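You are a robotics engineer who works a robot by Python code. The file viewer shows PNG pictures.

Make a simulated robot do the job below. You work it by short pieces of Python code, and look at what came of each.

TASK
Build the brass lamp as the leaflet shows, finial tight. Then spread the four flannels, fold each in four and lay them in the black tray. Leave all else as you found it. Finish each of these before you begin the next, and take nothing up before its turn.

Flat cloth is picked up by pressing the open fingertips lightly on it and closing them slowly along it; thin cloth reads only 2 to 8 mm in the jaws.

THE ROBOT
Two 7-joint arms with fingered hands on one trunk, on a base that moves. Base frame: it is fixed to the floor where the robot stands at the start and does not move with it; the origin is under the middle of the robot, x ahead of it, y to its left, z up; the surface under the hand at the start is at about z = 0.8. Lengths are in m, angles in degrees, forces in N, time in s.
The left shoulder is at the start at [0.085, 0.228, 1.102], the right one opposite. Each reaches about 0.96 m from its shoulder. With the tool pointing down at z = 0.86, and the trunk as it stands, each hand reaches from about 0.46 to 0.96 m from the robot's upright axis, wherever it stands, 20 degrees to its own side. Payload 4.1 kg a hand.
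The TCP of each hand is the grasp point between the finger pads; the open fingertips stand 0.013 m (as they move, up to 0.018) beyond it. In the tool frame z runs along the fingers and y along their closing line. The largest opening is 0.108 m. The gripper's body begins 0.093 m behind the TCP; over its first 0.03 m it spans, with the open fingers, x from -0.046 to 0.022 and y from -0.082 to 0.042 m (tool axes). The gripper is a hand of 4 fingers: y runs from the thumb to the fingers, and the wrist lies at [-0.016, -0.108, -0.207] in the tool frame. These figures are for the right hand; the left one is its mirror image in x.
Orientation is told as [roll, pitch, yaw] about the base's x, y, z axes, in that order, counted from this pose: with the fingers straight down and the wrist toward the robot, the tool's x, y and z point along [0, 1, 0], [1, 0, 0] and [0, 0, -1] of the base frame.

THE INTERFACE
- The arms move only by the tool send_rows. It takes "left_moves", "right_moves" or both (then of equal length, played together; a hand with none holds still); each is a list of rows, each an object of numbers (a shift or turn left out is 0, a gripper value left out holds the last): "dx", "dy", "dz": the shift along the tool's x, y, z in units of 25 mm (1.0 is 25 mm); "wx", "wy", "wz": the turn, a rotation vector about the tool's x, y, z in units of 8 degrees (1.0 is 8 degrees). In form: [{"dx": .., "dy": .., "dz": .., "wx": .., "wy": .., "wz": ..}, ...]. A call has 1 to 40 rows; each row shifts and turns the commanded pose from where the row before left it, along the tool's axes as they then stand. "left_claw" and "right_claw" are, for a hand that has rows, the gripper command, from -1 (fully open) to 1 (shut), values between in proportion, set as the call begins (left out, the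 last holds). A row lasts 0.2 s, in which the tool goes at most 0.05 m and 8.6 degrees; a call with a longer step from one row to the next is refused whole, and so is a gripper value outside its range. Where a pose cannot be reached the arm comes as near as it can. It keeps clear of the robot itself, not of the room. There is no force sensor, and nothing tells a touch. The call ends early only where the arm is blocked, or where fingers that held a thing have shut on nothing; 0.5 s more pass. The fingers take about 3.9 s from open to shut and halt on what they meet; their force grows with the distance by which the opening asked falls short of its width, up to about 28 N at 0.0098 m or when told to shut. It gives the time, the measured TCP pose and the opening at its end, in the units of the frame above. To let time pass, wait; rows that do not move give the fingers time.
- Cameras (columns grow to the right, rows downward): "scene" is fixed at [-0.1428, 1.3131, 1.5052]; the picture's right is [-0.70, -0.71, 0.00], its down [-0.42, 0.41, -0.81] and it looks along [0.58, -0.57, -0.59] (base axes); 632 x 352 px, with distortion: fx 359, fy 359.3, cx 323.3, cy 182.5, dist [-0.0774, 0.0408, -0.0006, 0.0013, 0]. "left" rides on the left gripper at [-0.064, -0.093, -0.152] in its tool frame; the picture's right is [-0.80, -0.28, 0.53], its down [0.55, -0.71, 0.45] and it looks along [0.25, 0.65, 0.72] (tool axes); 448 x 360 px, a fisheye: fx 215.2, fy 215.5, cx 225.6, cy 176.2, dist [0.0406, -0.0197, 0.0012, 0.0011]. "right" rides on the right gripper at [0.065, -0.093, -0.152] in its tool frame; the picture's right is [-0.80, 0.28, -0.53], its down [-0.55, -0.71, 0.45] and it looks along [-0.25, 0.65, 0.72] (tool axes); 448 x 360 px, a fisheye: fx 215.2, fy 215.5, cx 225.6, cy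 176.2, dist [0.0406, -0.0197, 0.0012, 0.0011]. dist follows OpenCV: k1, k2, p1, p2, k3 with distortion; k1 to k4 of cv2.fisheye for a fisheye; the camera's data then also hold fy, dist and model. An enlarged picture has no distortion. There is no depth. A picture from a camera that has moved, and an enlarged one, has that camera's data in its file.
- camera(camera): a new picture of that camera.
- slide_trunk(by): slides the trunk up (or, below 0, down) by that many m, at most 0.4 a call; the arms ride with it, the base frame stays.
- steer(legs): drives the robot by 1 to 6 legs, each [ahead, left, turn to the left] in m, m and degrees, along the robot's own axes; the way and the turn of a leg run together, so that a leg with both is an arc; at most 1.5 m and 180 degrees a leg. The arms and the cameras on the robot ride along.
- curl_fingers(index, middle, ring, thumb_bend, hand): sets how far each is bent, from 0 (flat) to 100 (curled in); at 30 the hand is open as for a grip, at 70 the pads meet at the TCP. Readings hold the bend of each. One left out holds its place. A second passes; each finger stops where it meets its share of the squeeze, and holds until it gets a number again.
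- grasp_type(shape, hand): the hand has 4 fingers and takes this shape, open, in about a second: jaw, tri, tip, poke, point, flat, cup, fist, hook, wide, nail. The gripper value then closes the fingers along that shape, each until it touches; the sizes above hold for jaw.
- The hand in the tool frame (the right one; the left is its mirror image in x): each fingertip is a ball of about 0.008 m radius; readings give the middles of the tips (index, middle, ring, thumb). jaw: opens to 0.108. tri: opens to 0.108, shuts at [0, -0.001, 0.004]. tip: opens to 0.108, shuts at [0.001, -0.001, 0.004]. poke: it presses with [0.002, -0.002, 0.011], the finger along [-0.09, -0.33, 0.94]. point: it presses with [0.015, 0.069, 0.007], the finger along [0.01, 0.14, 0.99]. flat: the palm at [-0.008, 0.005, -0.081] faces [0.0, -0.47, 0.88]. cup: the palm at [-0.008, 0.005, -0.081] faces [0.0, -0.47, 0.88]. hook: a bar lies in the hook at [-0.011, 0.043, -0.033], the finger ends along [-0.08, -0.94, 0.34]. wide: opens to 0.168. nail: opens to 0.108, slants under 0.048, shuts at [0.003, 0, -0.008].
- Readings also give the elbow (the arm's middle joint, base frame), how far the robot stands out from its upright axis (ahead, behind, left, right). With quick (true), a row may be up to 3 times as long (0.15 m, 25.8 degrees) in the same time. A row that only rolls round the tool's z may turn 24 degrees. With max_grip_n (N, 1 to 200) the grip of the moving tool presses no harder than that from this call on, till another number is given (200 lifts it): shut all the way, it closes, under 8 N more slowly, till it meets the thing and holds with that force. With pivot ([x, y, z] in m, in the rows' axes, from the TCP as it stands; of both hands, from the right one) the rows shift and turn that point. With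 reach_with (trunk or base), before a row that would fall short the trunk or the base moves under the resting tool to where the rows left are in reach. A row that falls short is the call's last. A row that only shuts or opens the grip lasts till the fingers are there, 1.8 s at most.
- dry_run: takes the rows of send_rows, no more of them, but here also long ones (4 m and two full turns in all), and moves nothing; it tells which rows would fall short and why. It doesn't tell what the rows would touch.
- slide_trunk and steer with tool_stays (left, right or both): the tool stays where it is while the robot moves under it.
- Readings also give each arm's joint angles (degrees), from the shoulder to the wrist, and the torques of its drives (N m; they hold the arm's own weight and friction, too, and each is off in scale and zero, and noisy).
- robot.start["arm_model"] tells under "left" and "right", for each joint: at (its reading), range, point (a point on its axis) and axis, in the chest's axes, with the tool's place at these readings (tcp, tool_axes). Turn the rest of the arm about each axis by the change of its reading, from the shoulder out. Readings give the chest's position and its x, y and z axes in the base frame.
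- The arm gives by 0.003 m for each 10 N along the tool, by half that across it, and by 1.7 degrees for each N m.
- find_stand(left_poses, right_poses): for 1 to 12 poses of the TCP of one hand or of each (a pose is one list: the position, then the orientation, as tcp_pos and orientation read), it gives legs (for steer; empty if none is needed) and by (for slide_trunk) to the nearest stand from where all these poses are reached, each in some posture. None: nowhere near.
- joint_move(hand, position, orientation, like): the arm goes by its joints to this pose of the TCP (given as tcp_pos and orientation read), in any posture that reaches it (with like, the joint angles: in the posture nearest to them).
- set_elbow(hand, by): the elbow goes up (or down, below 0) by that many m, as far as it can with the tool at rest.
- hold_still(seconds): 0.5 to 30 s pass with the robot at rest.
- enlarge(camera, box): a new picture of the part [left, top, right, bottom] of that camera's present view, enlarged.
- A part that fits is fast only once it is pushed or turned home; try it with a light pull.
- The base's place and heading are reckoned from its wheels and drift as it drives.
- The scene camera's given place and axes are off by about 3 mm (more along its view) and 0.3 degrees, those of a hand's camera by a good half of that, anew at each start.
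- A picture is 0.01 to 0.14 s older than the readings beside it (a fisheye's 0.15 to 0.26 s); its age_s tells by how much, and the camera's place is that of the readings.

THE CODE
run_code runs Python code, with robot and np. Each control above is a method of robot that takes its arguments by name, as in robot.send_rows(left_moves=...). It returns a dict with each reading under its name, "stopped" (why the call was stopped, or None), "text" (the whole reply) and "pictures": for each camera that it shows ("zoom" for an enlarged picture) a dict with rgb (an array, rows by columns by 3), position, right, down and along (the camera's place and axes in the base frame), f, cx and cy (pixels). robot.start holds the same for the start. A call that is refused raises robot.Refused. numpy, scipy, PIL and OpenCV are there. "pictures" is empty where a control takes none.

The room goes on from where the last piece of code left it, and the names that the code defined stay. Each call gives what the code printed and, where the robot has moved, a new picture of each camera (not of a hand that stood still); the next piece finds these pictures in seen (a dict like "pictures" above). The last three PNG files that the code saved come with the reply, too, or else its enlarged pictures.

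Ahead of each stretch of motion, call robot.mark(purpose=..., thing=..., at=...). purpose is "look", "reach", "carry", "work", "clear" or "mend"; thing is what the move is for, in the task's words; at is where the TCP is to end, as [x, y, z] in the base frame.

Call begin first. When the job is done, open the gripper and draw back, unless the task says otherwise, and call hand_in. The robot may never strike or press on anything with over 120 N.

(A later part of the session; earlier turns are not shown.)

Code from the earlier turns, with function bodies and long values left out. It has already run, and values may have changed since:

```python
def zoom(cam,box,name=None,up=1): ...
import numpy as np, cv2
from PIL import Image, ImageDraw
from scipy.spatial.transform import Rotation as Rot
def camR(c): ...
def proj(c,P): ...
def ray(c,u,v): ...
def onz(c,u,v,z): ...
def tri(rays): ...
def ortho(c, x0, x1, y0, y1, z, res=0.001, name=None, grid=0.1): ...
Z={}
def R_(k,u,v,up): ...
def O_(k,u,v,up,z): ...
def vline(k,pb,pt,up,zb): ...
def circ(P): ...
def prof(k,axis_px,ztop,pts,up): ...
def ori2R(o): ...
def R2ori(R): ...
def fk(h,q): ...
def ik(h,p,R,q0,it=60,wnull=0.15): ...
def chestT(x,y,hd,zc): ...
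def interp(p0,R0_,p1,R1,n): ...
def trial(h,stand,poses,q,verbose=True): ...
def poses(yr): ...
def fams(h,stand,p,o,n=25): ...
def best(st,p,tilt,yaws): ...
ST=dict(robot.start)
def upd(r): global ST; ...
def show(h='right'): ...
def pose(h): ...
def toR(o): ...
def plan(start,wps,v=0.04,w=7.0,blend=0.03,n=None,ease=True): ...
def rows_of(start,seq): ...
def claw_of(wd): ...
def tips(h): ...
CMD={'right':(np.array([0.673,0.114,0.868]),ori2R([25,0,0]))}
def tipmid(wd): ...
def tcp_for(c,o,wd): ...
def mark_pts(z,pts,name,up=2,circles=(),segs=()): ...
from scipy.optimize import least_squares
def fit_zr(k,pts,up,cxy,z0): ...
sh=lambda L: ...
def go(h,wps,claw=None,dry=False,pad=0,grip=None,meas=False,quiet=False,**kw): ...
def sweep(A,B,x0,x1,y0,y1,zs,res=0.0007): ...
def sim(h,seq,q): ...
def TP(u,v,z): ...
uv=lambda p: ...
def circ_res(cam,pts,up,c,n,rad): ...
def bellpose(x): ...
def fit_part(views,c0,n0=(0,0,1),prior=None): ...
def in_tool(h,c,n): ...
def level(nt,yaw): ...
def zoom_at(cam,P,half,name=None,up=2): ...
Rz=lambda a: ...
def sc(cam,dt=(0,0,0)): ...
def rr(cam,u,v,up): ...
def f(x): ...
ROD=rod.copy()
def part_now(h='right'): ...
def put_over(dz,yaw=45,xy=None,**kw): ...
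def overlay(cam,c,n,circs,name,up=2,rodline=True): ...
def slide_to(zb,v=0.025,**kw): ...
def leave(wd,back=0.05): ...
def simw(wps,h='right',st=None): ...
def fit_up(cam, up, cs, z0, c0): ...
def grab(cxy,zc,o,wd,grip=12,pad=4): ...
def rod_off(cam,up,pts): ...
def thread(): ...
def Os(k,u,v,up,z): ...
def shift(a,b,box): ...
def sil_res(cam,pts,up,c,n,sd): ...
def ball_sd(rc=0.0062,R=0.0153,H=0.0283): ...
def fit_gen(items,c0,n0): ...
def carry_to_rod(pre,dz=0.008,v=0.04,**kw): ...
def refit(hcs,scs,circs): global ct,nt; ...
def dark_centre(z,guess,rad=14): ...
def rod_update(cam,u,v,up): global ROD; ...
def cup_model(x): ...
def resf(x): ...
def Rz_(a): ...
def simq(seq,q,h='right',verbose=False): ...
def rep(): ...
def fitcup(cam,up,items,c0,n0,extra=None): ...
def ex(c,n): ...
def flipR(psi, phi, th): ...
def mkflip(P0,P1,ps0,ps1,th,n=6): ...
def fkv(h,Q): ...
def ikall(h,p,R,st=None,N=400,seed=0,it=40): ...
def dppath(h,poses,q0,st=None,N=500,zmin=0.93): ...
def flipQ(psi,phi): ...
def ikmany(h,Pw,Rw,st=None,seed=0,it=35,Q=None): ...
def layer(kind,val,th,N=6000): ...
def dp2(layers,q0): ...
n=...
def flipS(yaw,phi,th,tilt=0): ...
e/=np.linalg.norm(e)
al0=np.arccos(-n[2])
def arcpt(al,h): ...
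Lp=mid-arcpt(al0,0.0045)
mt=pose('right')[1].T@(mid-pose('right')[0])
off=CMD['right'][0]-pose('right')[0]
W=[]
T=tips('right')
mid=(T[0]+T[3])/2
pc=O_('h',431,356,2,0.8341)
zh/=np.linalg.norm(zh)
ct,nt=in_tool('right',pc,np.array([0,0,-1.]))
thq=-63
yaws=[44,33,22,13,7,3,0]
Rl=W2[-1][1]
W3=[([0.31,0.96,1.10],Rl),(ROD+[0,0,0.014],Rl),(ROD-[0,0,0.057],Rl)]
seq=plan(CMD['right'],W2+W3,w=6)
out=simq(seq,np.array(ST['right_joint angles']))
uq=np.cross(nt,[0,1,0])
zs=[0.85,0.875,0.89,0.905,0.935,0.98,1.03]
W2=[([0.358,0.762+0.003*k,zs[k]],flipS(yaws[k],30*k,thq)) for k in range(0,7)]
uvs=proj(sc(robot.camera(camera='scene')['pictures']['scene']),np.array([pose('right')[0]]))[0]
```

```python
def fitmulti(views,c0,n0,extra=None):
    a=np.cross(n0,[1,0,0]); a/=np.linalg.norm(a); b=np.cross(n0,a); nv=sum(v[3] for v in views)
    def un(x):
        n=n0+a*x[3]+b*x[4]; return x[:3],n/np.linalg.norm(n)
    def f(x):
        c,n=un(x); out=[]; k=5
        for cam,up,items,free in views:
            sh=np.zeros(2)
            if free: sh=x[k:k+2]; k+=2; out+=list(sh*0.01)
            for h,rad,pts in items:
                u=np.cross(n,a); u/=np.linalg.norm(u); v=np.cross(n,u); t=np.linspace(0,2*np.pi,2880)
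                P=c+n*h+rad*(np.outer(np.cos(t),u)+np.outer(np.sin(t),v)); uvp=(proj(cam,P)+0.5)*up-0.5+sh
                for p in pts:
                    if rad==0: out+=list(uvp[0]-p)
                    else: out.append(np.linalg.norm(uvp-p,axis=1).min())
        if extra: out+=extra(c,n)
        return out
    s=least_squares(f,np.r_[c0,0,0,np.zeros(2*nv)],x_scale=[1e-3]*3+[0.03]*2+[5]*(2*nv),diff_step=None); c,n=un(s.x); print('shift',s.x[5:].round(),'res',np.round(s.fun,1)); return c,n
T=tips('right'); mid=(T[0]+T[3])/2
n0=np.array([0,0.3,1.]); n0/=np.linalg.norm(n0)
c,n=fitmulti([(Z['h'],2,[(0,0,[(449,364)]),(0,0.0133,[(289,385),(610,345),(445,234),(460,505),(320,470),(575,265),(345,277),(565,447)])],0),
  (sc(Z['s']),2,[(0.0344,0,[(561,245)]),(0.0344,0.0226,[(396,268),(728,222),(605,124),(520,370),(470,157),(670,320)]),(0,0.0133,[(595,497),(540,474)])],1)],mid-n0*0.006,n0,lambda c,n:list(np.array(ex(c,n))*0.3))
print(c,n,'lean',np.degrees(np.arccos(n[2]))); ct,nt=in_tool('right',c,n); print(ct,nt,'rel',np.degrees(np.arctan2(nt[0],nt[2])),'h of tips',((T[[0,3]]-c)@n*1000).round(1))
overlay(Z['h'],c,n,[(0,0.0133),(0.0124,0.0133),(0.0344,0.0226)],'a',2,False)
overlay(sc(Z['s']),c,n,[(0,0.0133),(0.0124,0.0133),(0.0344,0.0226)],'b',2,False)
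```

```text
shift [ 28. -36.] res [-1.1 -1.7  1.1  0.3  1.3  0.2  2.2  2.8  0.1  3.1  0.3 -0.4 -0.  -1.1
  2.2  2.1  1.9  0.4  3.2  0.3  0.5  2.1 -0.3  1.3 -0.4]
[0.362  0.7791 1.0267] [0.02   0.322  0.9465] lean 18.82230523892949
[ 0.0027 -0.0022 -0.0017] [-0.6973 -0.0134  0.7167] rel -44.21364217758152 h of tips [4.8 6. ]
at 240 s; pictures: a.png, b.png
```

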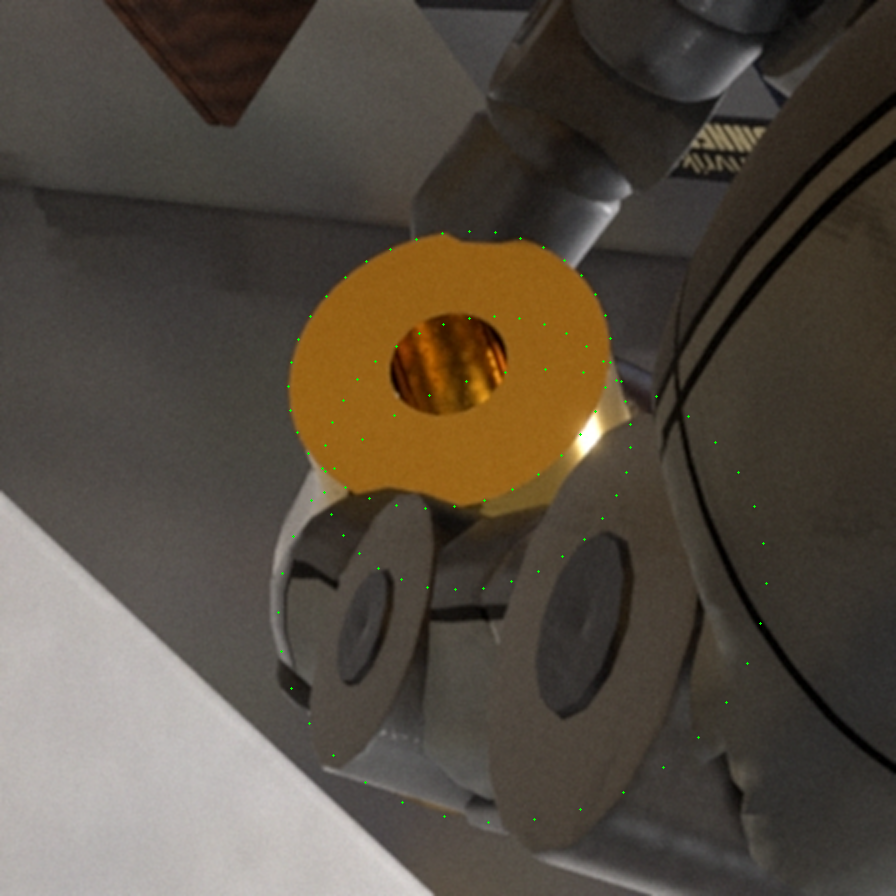

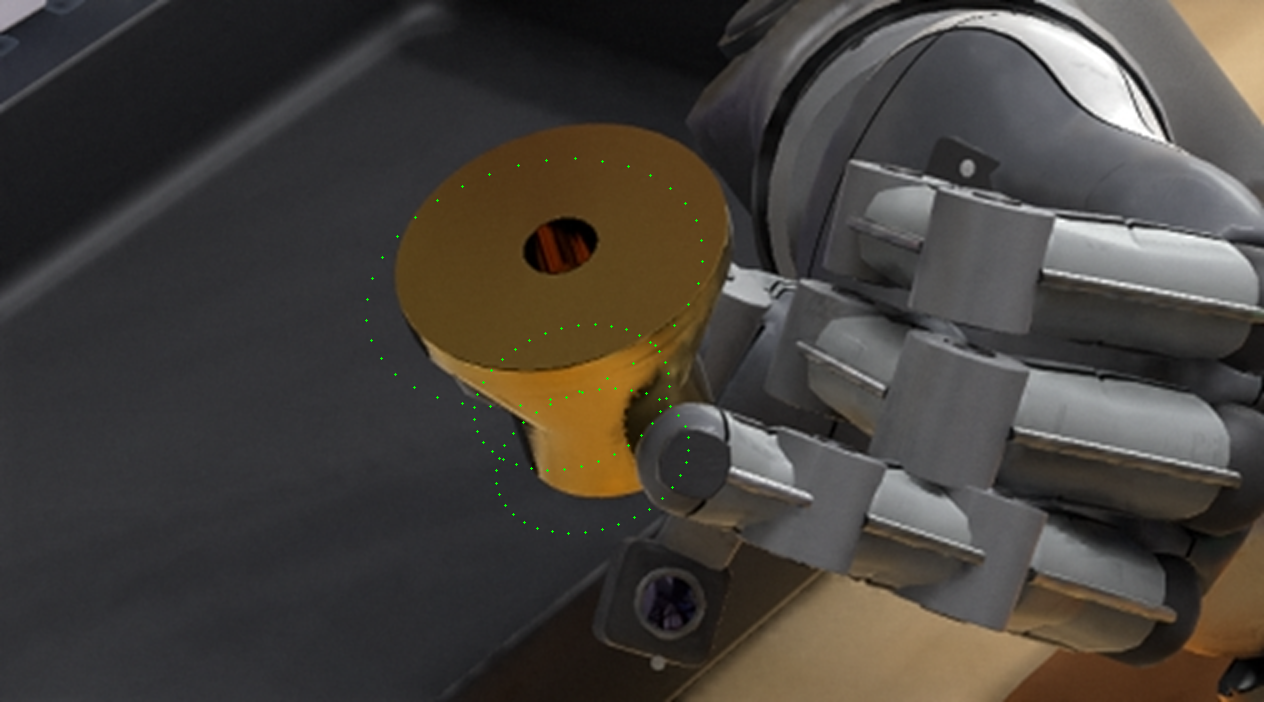

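```python
Rl=level(nt,166); end=ROD+[0,0,0.008]-Rl@ct
W3=[([0.355,0.80,1.06],level(nt,178)),([0.30,0.97,1.105],level(nt,170)),(end+[0,-0.01,0.008],Rl),(end,Rl)]
go('right',W3,dry=True,v=0.025,w=5)
seq=plan(CMD['right'],W3+[(end-[0,0,0.026],Rl),(end-[0,0,0.07],level([-0.94,0,0.34],166))],v=0.025,w=5); out=simq(seq,np.array(ST['right_joint angles']))
for k in list(range(0,len(out),3))+[len(out)-1]: print('  ',k,out[k][0].round(),out[k][3].round(2),out[k][4].round(2),'cam',(seq[k][0]+seq[k][1]@[0.069,-0.1,-0.163]).round(2))
```

```text
17 rows: every row is in reach
right fingertips at the last pose, as now bent (base frame): [[0.26, 1.087, 1.089], [0.265, 1.029, 1.047], [0.263, 1.011, 1.055], [0.294, 1.076, 1.09]]
   0 [ 33.  43. -63. 100.   4.  50. -59.] [0.42 0.26 0.99] [0.47 0.59 0.95] cam [0.46 0.67 0.89]
   3 [ 32.  34. -59.  93.   3.  58. -68.] [0.4  0.3  0.96] [0.46 0.63 0.93] cam [0.45 0.72 0.9 ]
   6 [ 35.  26. -58.  89.   3.  53. -71.] [0.39 0.36 0.94] [0.43 0.69 0.94] cam [0.43 0.78 0.91]
   9 [ 39.  18. -58.  84.   3.  47. -73.] [0.37 0.42 0.94] [0.4  0.75 0.96] cam [0.41 0.85 0.93]
   12 [ 43.   9. -57.  76.   5.  44. -77.] [0.34 0.48 0.95] [0.37 0.82 0.97] cam [0.38 0.91 0.94]
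   15 [ 48.  -1. -58.  61.   9.  46. -83.] [0.31 0.55 0.97] [0.35 0.88 0.96] cam [0.36 0.97 0.93]
   18 [ 50.  -4. -62.  54.  14.  47. -84.] [0.3  0.56 0.98] [0.34 0.89 0.93] cam [0.35 0.98 0.9 ]
   21 [ 48.   2. -64.  67.  15.  29. -77.] [0.32 0.53 0.97] [0.33 0.87 0.95] cam [0.34 0.95 0.89]
   23 [ 48.   4. -65.  71.  16.  21. -73.] [0.33 0.52 0.97] [0.33 0.86 0.96] cam [0.34 0.93 0.9 ]
at 240 s; pictures: scene
```

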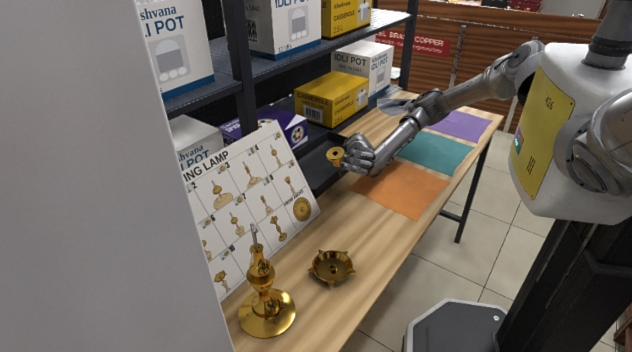

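```python
robot.mark(purpose='carry',thing='flared cup of the lamp',at=list(end))
W3=[([0.335,0.80,1.07],level(nt,177)),([0.29,0.97,1.11],level(nt,170)),(end+[0,-0.01,0.008],Rl),(end,Rl)]
r=go('right',W3,v=0.024,w=4.5,blend=0.02); c,n=part_now(); print('part-rod mm',np.round((c-ROD)*1000,1))
Z['h']=zoom('right',[180,180,260,260],'a',2.5)
Z['s']=zoom('scene',[222,192,284,240],'b',2)
overlay(Z['h'],c,n,[(0,0.0133),(0,0.0047)],'a',2.5)
overlay(sc(Z['s']),c,n,[(0,0.0133),(0.0344,0.0047),(0.0344,0.0226)],'b',2)
```

```text
err mm [ 0.7 -0.8  0.6] deg [0.27 0.21 0.1 ] torq [21.02, -3.67, 7.35, 6.12, -0.5, 1.27, -0.01]
t 244.2 right pos [0.2741, 1.0801, 1.0871] ori [-136.0, 0.5, 166.1] w 0.0215 bend [63.0, 100.0, 100.0, 61.0]
  tips [[0.001, 0.0161, 0.0037], [-0.0089, -0.0025, -0.0638], [-0.0266, -0.005, -0.0707], [-0.0009, -0.0198, 0.0029]]
  q [50.7, -2.7, -60.4, 57.3, 13.8, 47.8, -86.2] elbow [0.308, 0.562, 0.979] chest [-0.0783, 0.4766, 1.218]
part-rod mm [ 0.7 -0.8  8.6]
at 244 s; pictures: scene, right, a.png, b.png
```

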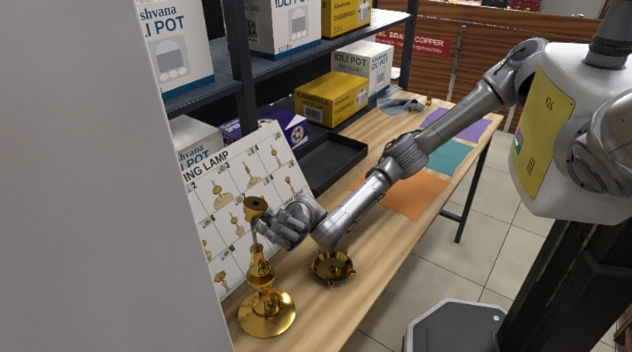

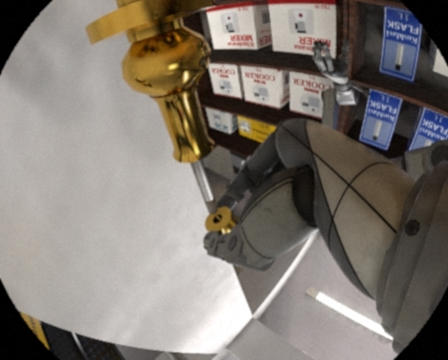

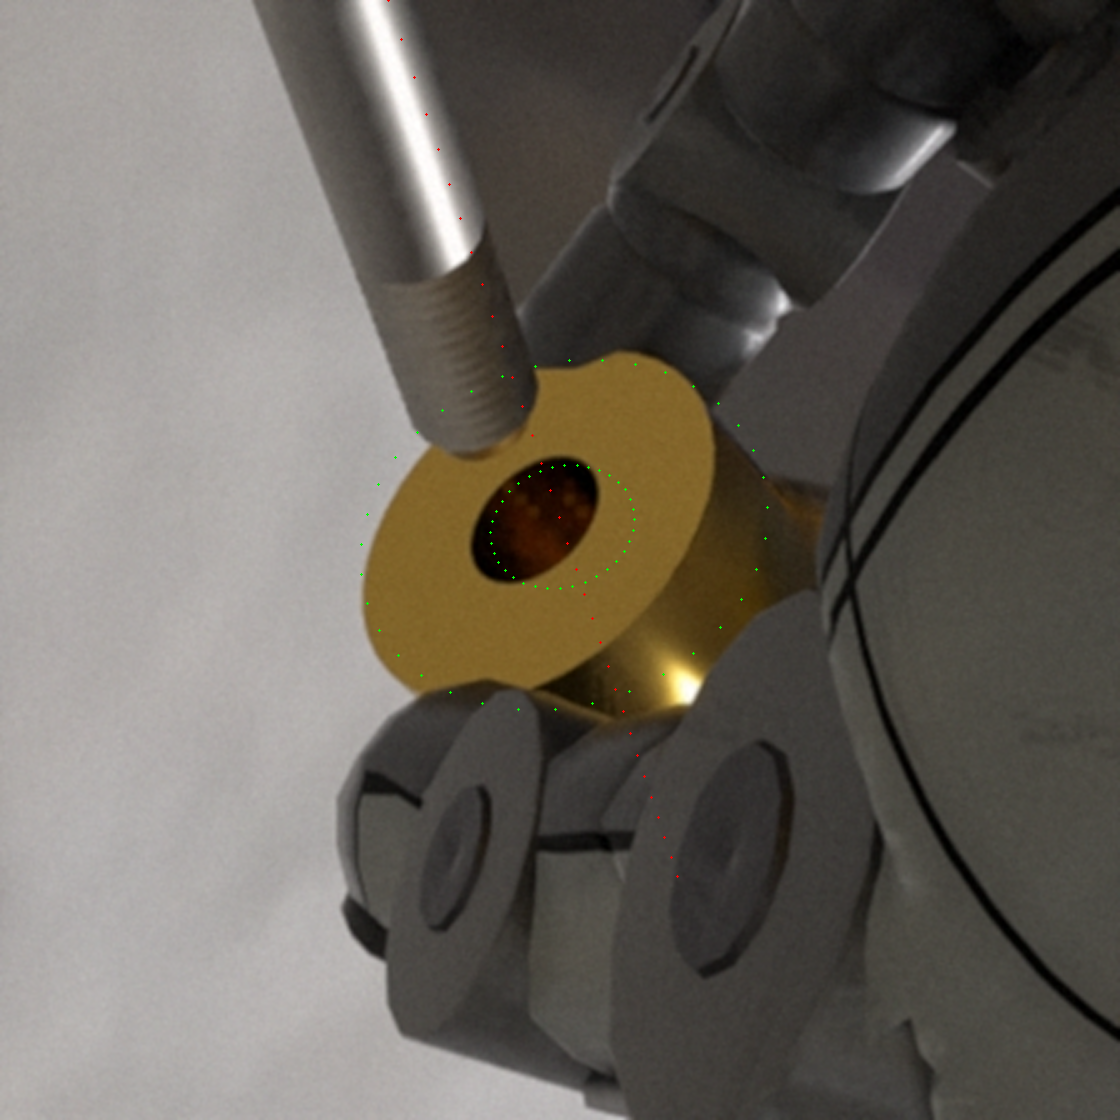

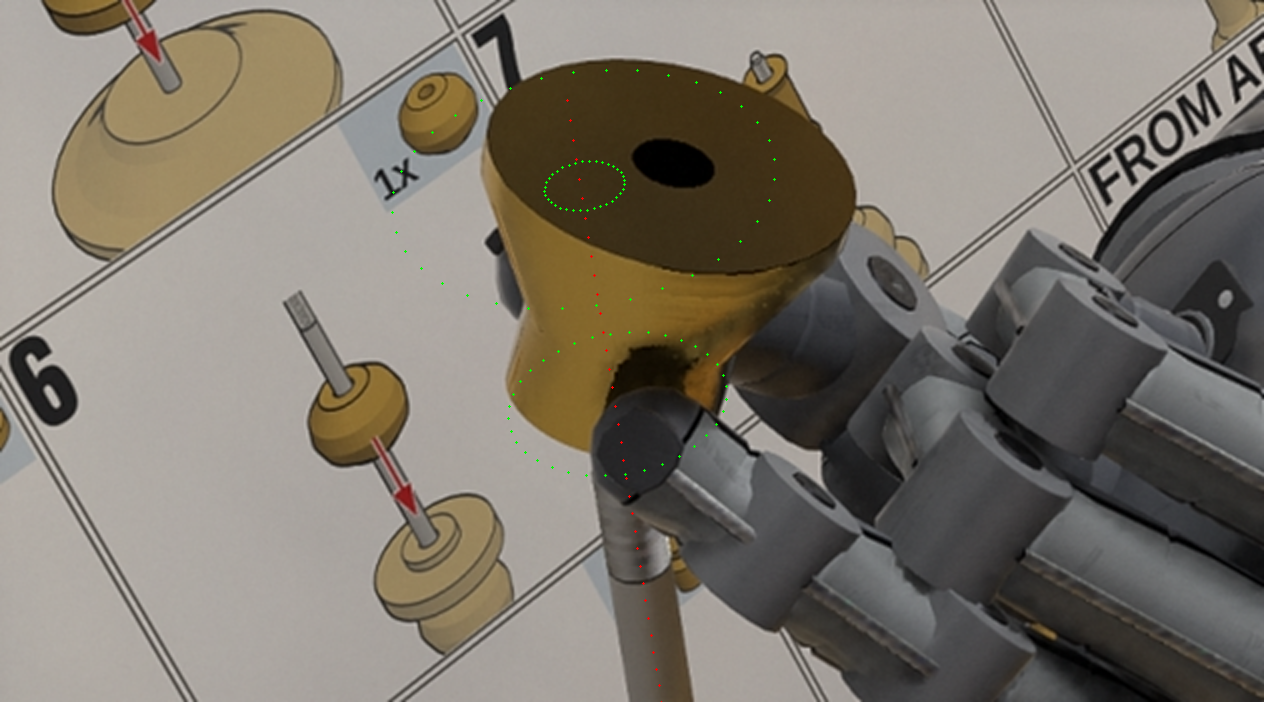

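```python
def shiftcam(cam,dp):
    c=dict(cam); c['position']=np.array(cam['position'])+dp; return c
def rodfix(cam,up,pts_axis,top):
    # shift of the hand camera's place (across its view) that puts the rod where it is seen
    d=ROD-np.array(cam['position']); d/=np.linalg.norm(d); a=np.cross(d,[0,0,1]); a/=np.linalg.norm(a); b=np.cross(d,a)
    o_,r_=rr(cam,top[0],top[1],up); p=o_+r_*((ROD-o_)@d)/(r_@d); return ROD-p
print(rod_off(Z['h'],2.5,[(318,0),(404,200),(433,258),(470,395)]))
print('rod top proj',(proj(Z['h'],np.array([ROD,ROD-[0,0,0.018]]))+0.5)*2.5-0.5)
dp=rodfix(Z['h'],2.5,None,(472,401)); print('dp mm',dp*1000)
ch=shiftcam(Z['h'],dp)
T=tips('right'); mid=(T[0]+T[3])/2
n0=np.array([0,-0.3,1.]); n0/=np.linalg.norm(n0)
c,n=fitmulti([(ch,2.5,[(0,0,[(535,520)]),(0,0.0133,[(363,600),(715,450),(620,351),(430,449),(418,692),(640,615)])],0),
  (sc(Z['s']),2,[(0.0344,0,[(673,163)]),(0.0344,0.0226,[(487,125),(856,200),(620,60),(730,273),(570,232),(790,105)]),(0,0.0133,[(506,378),(560,440)])],0)],mid-n0*0.006,n0)
print('c-rod mm',((c-ROD)*1000).round(1),n,'lean',np.degrees(np.arccos(n[2]))); ct,nt=in_tool('right',c,n); print(ct,nt,'rel',np.degrees(np.arctan2(nt[0],nt[2])))
overlay(ch,c,n,[(0,0.0133),(0,0.0047)],'a',2.5)
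overlay(sc(Z['s']),c,n,[(0,0.0133),(0.0344,0.0047),(0.0344,0.0226)],'b',2)
```

```text
[3.5, 2.7, 2.2, 2.8]
rod top proj [[531.5571 434.5915]
 [471.2052 251.6402]]
dp mm [-0.3993 -3.7805  1.9469]
shift [] res [-3.9 -4.3  8.5  0.1  1.1 15.6  3.   3.3  3.6 -6.2  0.3  5.6 10.7  2.7
  2.1 12.   9.8  8.8]
c-rod mm [-0.  -1.7 11.5] [-0.1074 -0.2764  0.955 ] lean 17.248806999623373
[-0.0001 -0.0017 -0.0003] [-0.8752  0.0295  0.4829] rel -61.111217944197776
at 244 s; pictures: a.png, b.png
```

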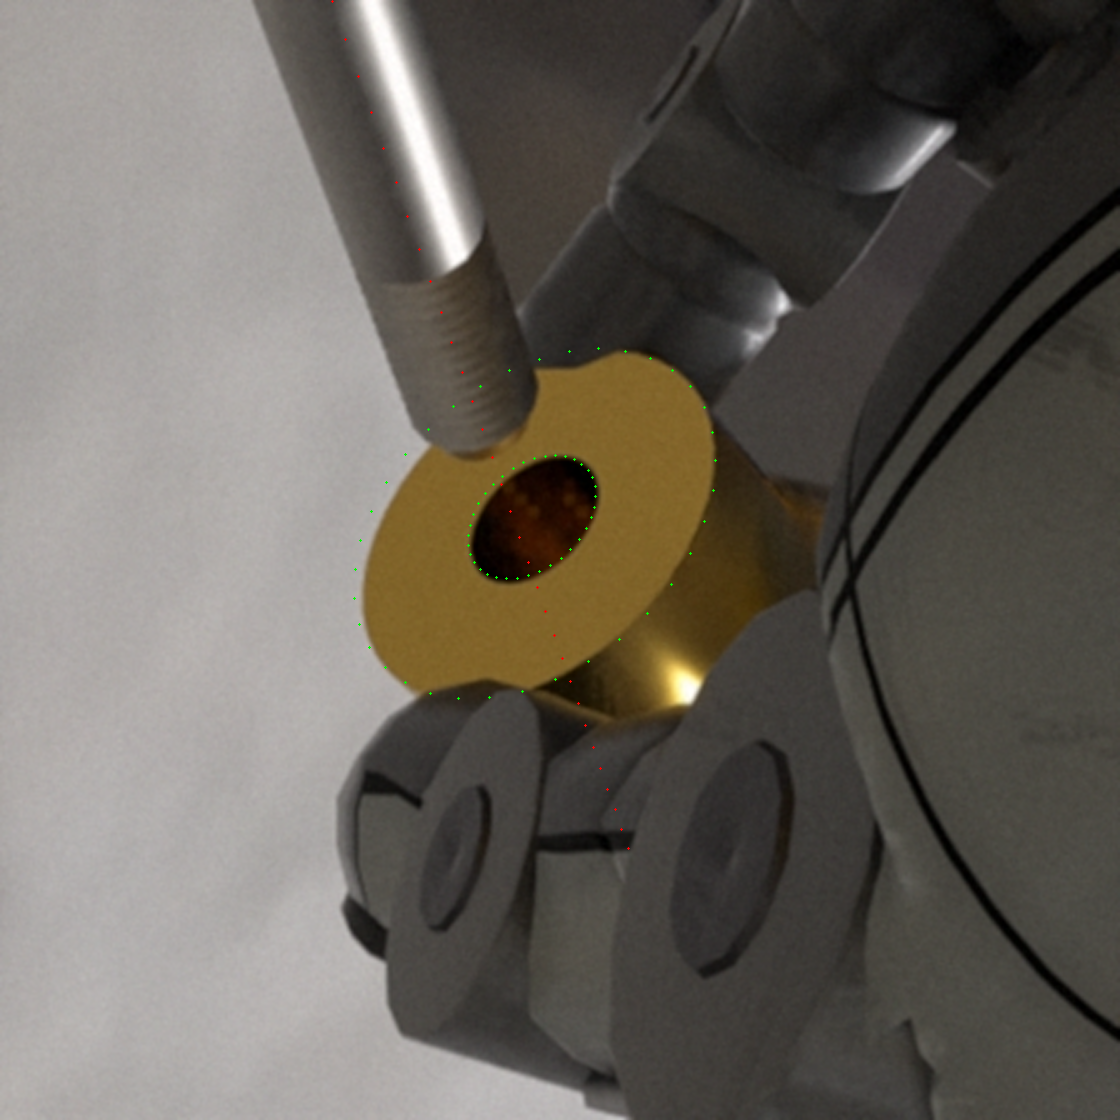

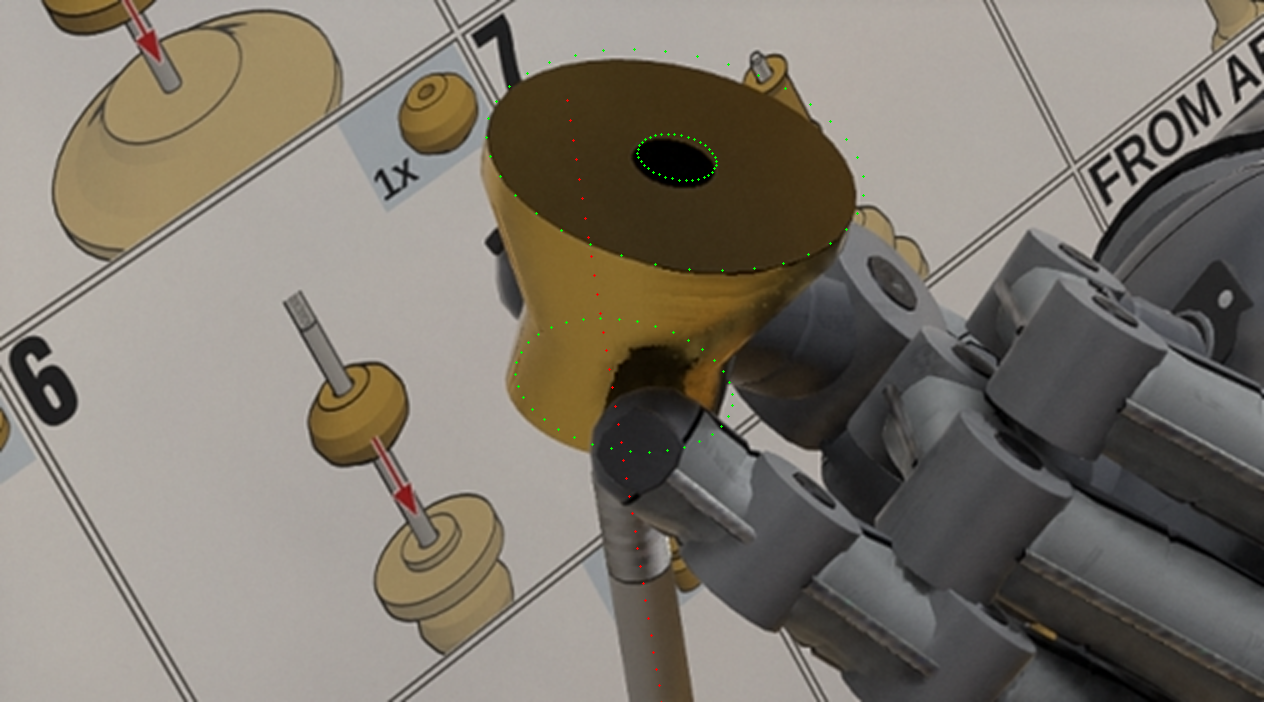

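```python
def rodfit(cam,up,pts):
    d=ROD-np.array(cam['position']); d/=np.linalg.norm(d); a=np.cross(d,[0,0,1]); a/=np.linalg.norm(a); b=np.cross(d,a)
    def f(x): return circ_res(shiftcam(cam,a*x[0]+b*x[1]),pts,up,ROD,np.array([0,0,1.]),x[2])+[0.3*(x[2]-0.004)]
    s=least_squares(f,[-0.002,0.0,0.004],x_scale=1e-3); print('rodfit',(s.x*1000).round(2),np.round(s.fun*1000,2)); return a*s.x[0]+b*s.x[1]
dp=rodfit(Z['h'],2.5,[(412,415),(435,447),(470,460),(505,447),(530,420),(538,385)]); print(dp*1000)
ch=shiftcam(Z['h'],dp)
c,n=fitmulti([(ch,2.5,[(0,0,[(535,520)]*2),(0,0.013,[(363,600),(715,450),(620,351),(430,449),(418,692),(640,615)])],0),
  (sc(Z['s']),2,[(0.034,0,[(673,163)]),(0.034,0.0222,[(487,125),(856,200),(620,60),(730,273),(570,232),(790,105)]),(0,0.013,[(506,378),(560,440)])],0)],mid-n0*0.006,n0)
print('c-rod mm',((c-ROD)*1000).round(1),n); ct,nt=in_tool('right',c,n); print(ct,nt,'rel',np.degrees(np.arctan2(nt[0],nt[2])))
piv=ct+nt*0.0055
a_=np.radians(-53.0); nt=np.array([np.sin(a_),0.01,np.cos(a_)]); nt/=np.linalg.norm(nt); ct=piv-nt*0.0055
put_over(0.005,yaw=166,w=3)
Z['h']=zoom('right',[180,180,260,260],'a',2.5)
Z['s']=zoom('scene',[222,192,284,240],'b',2)
c,n=part_now()
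overlay(shiftcam(Z['h'],dp),c,n,[(0,0.013),(0,0.0047)],'a',2.5)
overlay(sc(Z['s']),c,n,[(0,0.013),(0.034,0.0047),(0.034,0.0222)],'b',2)
```

```text
rodfit [-2.72 -2.9   4.02] [ 0.05 -0.18  0.19  0.01 -0.13  0.06  0.  ]
[-0.4303 -3.5282  1.7863]
shift [] res [-2.5 -1.7 -2.5 -1.7  2.9  3.5  4.9  9.9  5.8  2.6  2.1 -3.   2.2  1.5
  6.1  1.3  3.6  6.6 10.8  9.5]
c-rod mm [-0.  -1.5 11.6] [-0.1099 -0.277   0.9546]
[-0.0001 -0.0017 -0.0001] [-0.8757  0.0318  0.4817] rel -61.185146776731976
err mm [ 1.1 -1.3  0.6] deg [0.33 0.02 0.  ] torq [19.91, -3.57, 6.49, 4.03, -0.37, 0.78, 0.11]
part-rod mm [ 0.4 -0.6  5. ] axis [-0.003 -0.001  1.   ] w 0.0218
at 246 s; pictures: scene, right, a.png, b.png
```

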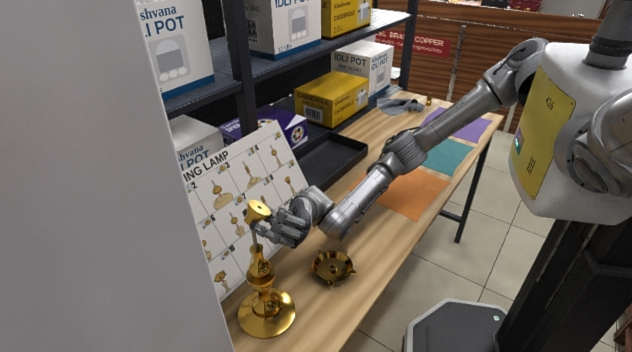

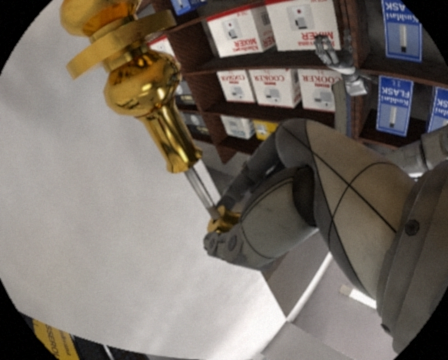

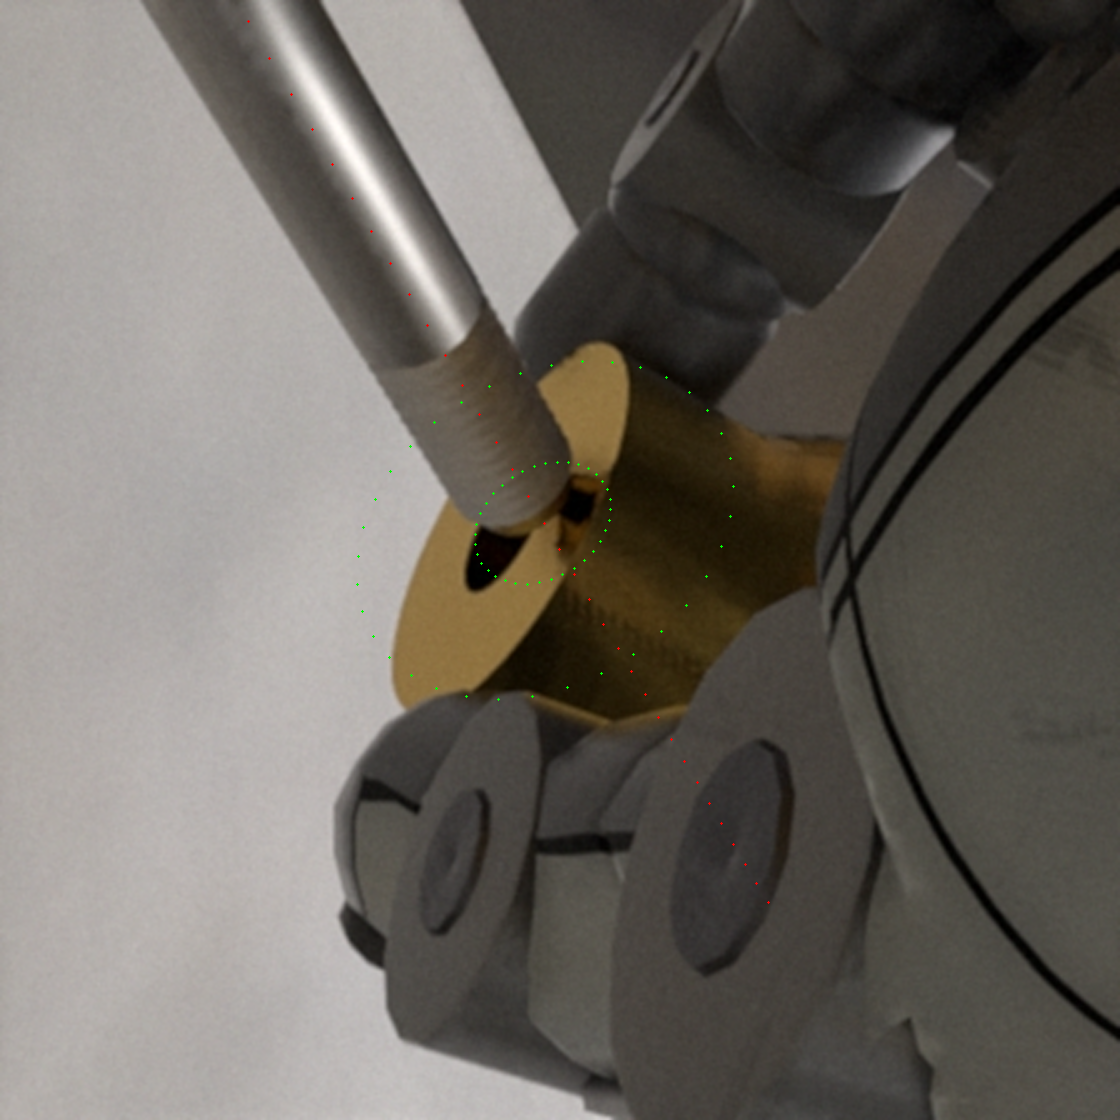

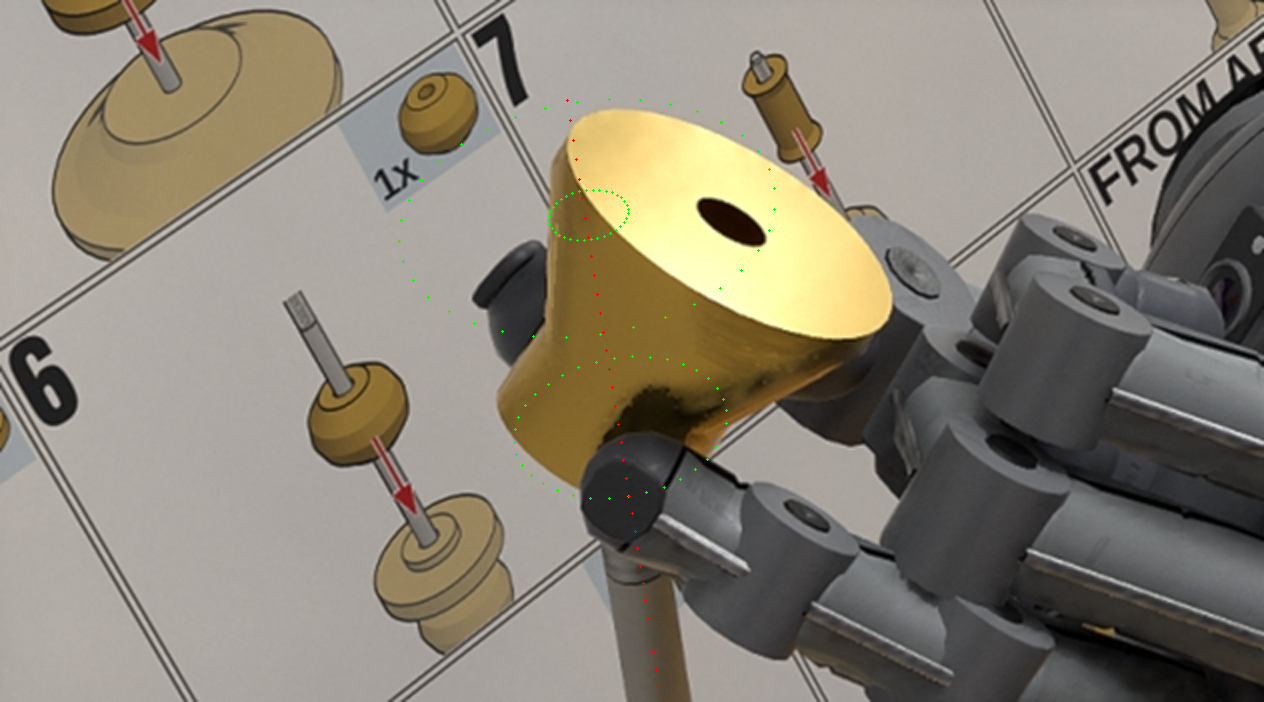

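```python
print(ST['time'])
dp2_=rodfit(Z['h'],2.5,[(457,507),(478,526),(505,535),(535,527),(560,500),(570,465)]); print(dp2_*1000)
ch=shiftcam(Z['h'],dp2_)
n0=np.array([-0.12,-0.48,0.87]); n0/=np.linalg.norm(n0)
c,n=fitmulti([(ch,2.5,[(0,0.0047,[(476,590),(466,575),(522,545)]),(0,0.013,[(392,670),(603,342),(630,390),(450,502),(412,706),(530,625),(610,470),(545,380)])],0),
  (sc(Z['s']),2,[(0.034,0,[(732,222)]),(0.034,0.0222,[(567,148),(891,297),(615,110),(835,340),(680,285),(780,168)]),(0,0.013,[(498,405),(550,470)])],0)],c,n0)
print('c-rod mm',((c-ROD)*1000).round(1),n,'lean',np.degrees(np.arccos(n[2]))); ct,nt=in_tool('right',c,n); print(ct,nt,'rel',np.degrees(np.arctan2(nt[0],nt[2])),'pivot',ct+nt*0.0055,'before',piv)
overlay(ch,c,n,[(0,0.013),(0,0.0047)],'a',2.5)
overlay(sc(Z['s']),c,n,[(0,0.013),(0.034,0.0047),(0.034,0.0222)],'b',2)
def creep(L0,rot,T,k,t0=0.0,lag=0.27):
    # rot: cumulative hand turn (deg) at each row's end; returns lean at time T
    ts=np.r_[0,t0+lag+0.2*np.arange(len(rot)+1)]; rs=np.r_[0,0,rot]; L=L0; dt=0.01; out=[]
    for t in np.arange(0,T,dt):
        L+=np.degrees(k*np.sin(np.radians(L)))*dt-(np.interp(t+dt,ts,rs)-np.interp(t,ts,rs)); out.append(L)
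    return np.array(out)
for k in (0.4,0.5,0.6,0.7,0.8): print(k,creep(17.3,9*np.array([1,3,5,6])/6,ST['time']-244.2,k)[-1].round(1))
```

```text
245.7
rodfit [-2.68 -2.35  3.84] [ 0.12 -0.24  0.04  0.17 -0.09 -0.02 -0.05]
[-1.243  -2.9585  1.5491]
shift [] res [ 2.5  0.5  1.6  3.3  6.4  4.7  5.1  2.6  0.5  1.2  7.  -0.6 -1.1  0.7
  1.5  1.6  2.7  2.6  3.1  4.2  3.6]
c-rod mm [0.  3.1 5.7] [-0.1803 -0.5623  0.807 ] lean 36.195285641596314
[ 0.001  -0.0002  0.0024] [-0.9989  0.0435  0.0166] rel -89.04869102950471 pivot [-0.0045  0.      0.0025] before [-0.0049 -0.0015  0.0026]
0.4 18.7
0.5 22.5
0.6 26.9
0.7 32.0
0.8 37.8
at 246 s; pictures: a.png, b.png
```

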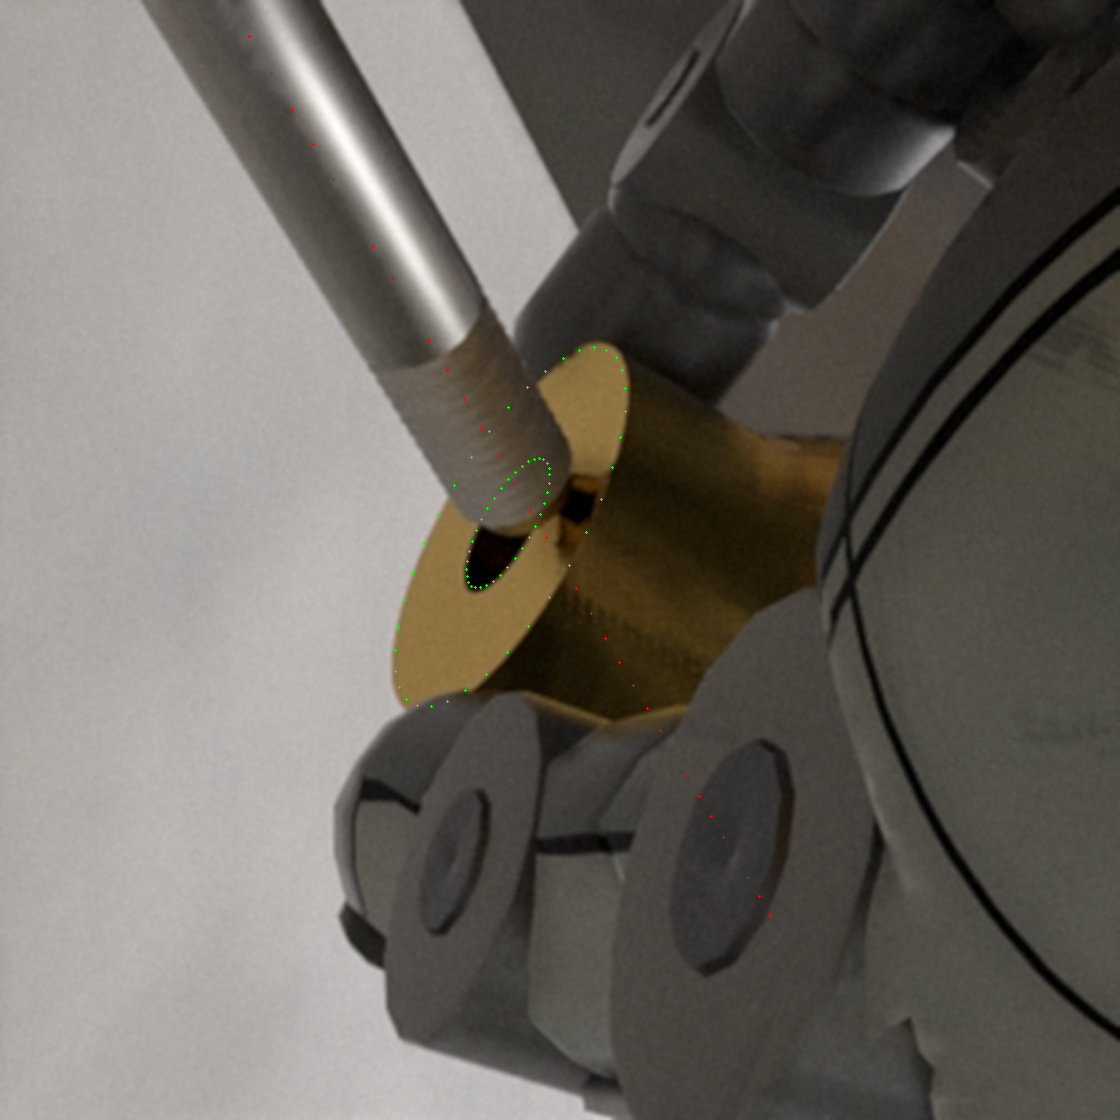

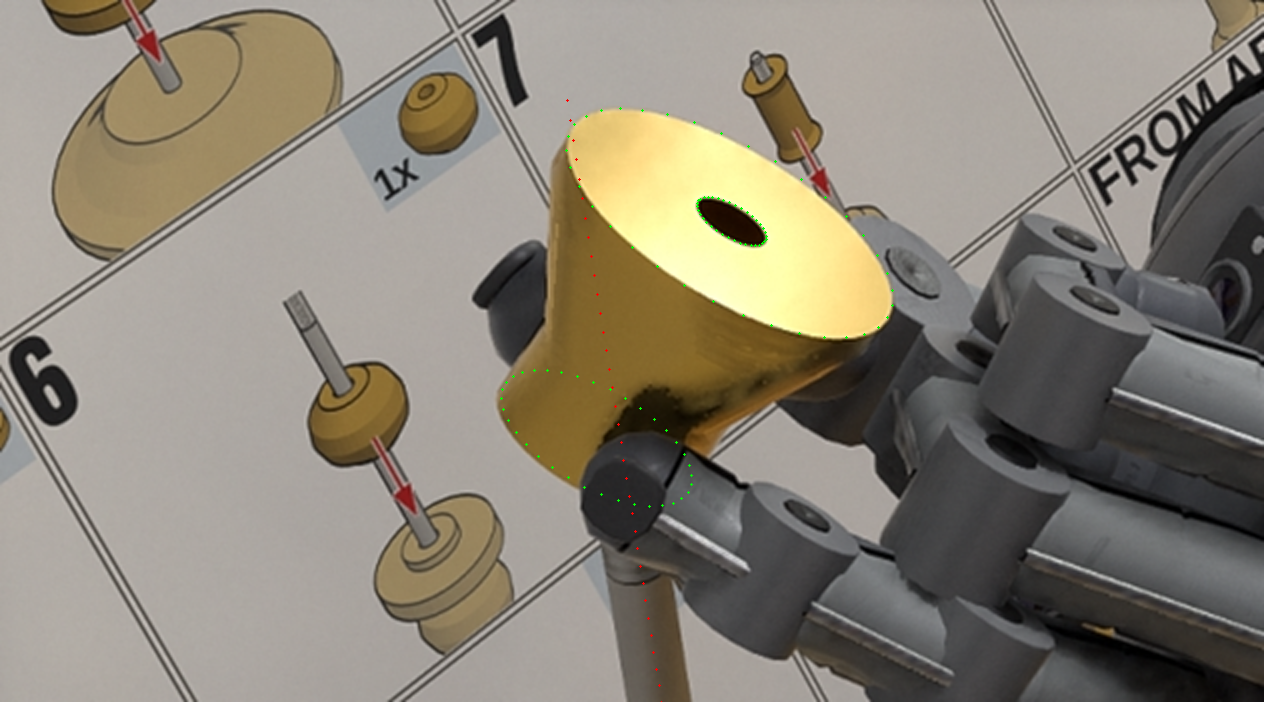

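```python
cl=robot.camera(camera='left')['pictures']['left']; uvl=proj(cl,np.array([ROD]))[0]; print(uvl)
Image.fromarray(cl['rgb']).resize((896,720)).save('a.png')
Z['l']=zoom('left',[int(uvl[0])-24,int(uvl[1])-26,int(uvl[0])+24,int(uvl[1])+22],'b',2.5)
overlay(Z['l'],c,n,[(0,0.013),(0.034,0.0222)],'c',2.5)
```

```text
[272.3149 -17.8225]
Traceback (most recent call last):
  File "code121", line 4, in <module>
    Z['l']=zoom('left',[int(uvl[0])-24,int(uvl[1])-26,int(uvl[0])+24,int(uvl[1])+22],'b',2.5)
           ~~~~^^^^^^^^^^^^^^^^^^^^^^^^^^^^^^^^^^^^^^^^^^^^^^^^^^^^^^^^^^^^^^^^^^^^^^^^^^^^^^
  File "code2", line 4, in zoom
    z=robot.enlarge(camera=cam,box=box)['pictures']['zoom']
      ~~~~~~~~~~~~~^^^^^^^^^^^^^^^^^^^^
Refused: -43 is not a number from 0 to 360
at 246 s; pictures: a.png
```

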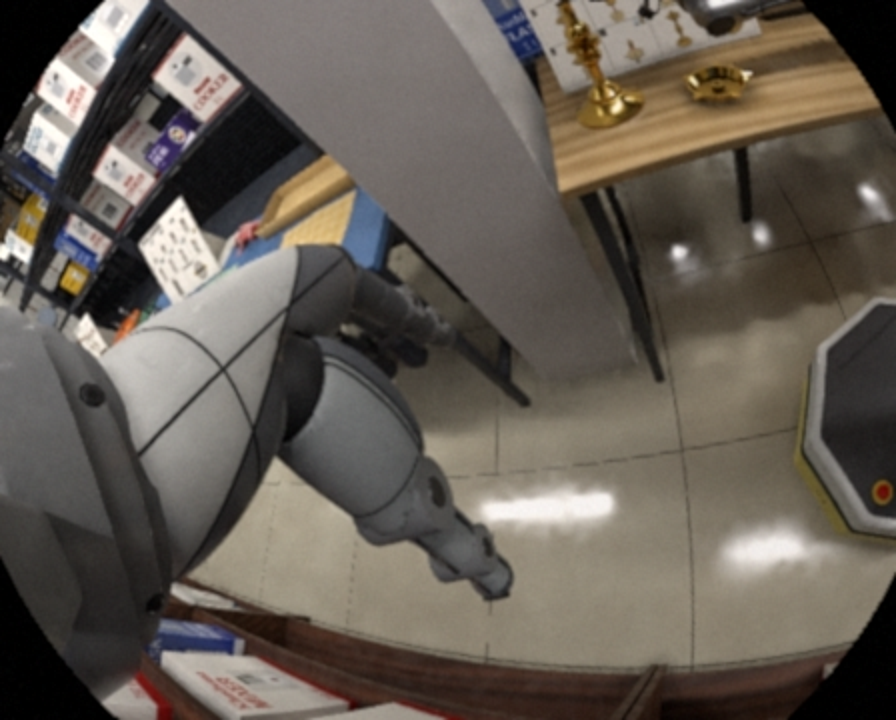

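```python
Pt=np.array([0.0,-0.0018,0.0033]); p,R=pose('right'); Pw=p+R@Pt
nt=np.array([-0.9989,0.035,0.0166]); nt/=np.linalg.norm(nt); R1=level(nt,166)
seq=[]; fr=[0.15,0.37,0.59,0.81,1.0]
rv=Rot.from_matrix(R1@R.T).as_rotvec(); print(np.degrees(np.linalg.norm(rv)))
def zP(L): L=np.radians(L); return (0.0055+0.004*np.sin(L))/np.cos(L)
for f_ in fr:
    Rk=Rot.from_rotvec(rv*f_).as_matrix()@R; dz=zP(max(36*(1-f_)+4*f_,11))-zP(36)
    seq.append((Pw+np.array([0.0002*f_,0.0005*f_,dz])-Rk@Pt,Rk))
rows=rows_of((p,R),seq); print(robot.dry_run(right_moves=rows)['text'])
robot.mark(purpose='carry',thing='flared cup of the lamp',at=list(seq[-1][0]))
def send_meas(h,seq,**kw):
    s=pose(h); r=upd(robot.send_rows(**{h+'_moves':rows_of(s,seq)},**kw))
    CMD[h]=(CMD[h][0]+CMD[h][1]@s[1].T@(seq[-1][0]-s[0]),CMD[h][1]@s[1].T@seq[-1][1]); return r
r=send_meas('right',seq); show(); p2,R2=pose('right'); print('pinch moved mm',((p2+R2@Pt-Pw)*1000).round(1))
Z['h']=zoom('right',[180,180,260,260],'a',2.5)
Z['s']=zoom('scene',[222,192,284,240],'b',2)
```

```text
36.184650014371435
every row is in reach
right fingertips at the last pose, as now bent (base frame): [[0.26, 1.089, 1.079], [0.261, 1.019, 1.087], [0.263, 1.011, 1.105], [0.294, 1.079, 1.08]]
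t 247.2 right pos [0.2757, 1.0814, 1.078] ori [-90.5, -2.0, 166.0] w 0.0215 bend [63.0, 100.0, 100.0, 61.0]
  tips [[0.001, 0.0161, 0.0037], [-0.0089, -0.0025, -0.0638], [-0.0266, -0.005, -0.0707], [-0.0018, -0.0202, 0.0034]]
  q [58.6, 12.8, -64.7, 90.4, 26.6, -6.1, -57.2] elbow [0.4, 0.522, 1.033] chest [-0.0777, 0.4764, 1.2178]
pinch moved mm [ 0.9  0.3 -4.5]
at 247 s; pictures: scene, right, a.png, b.png
```

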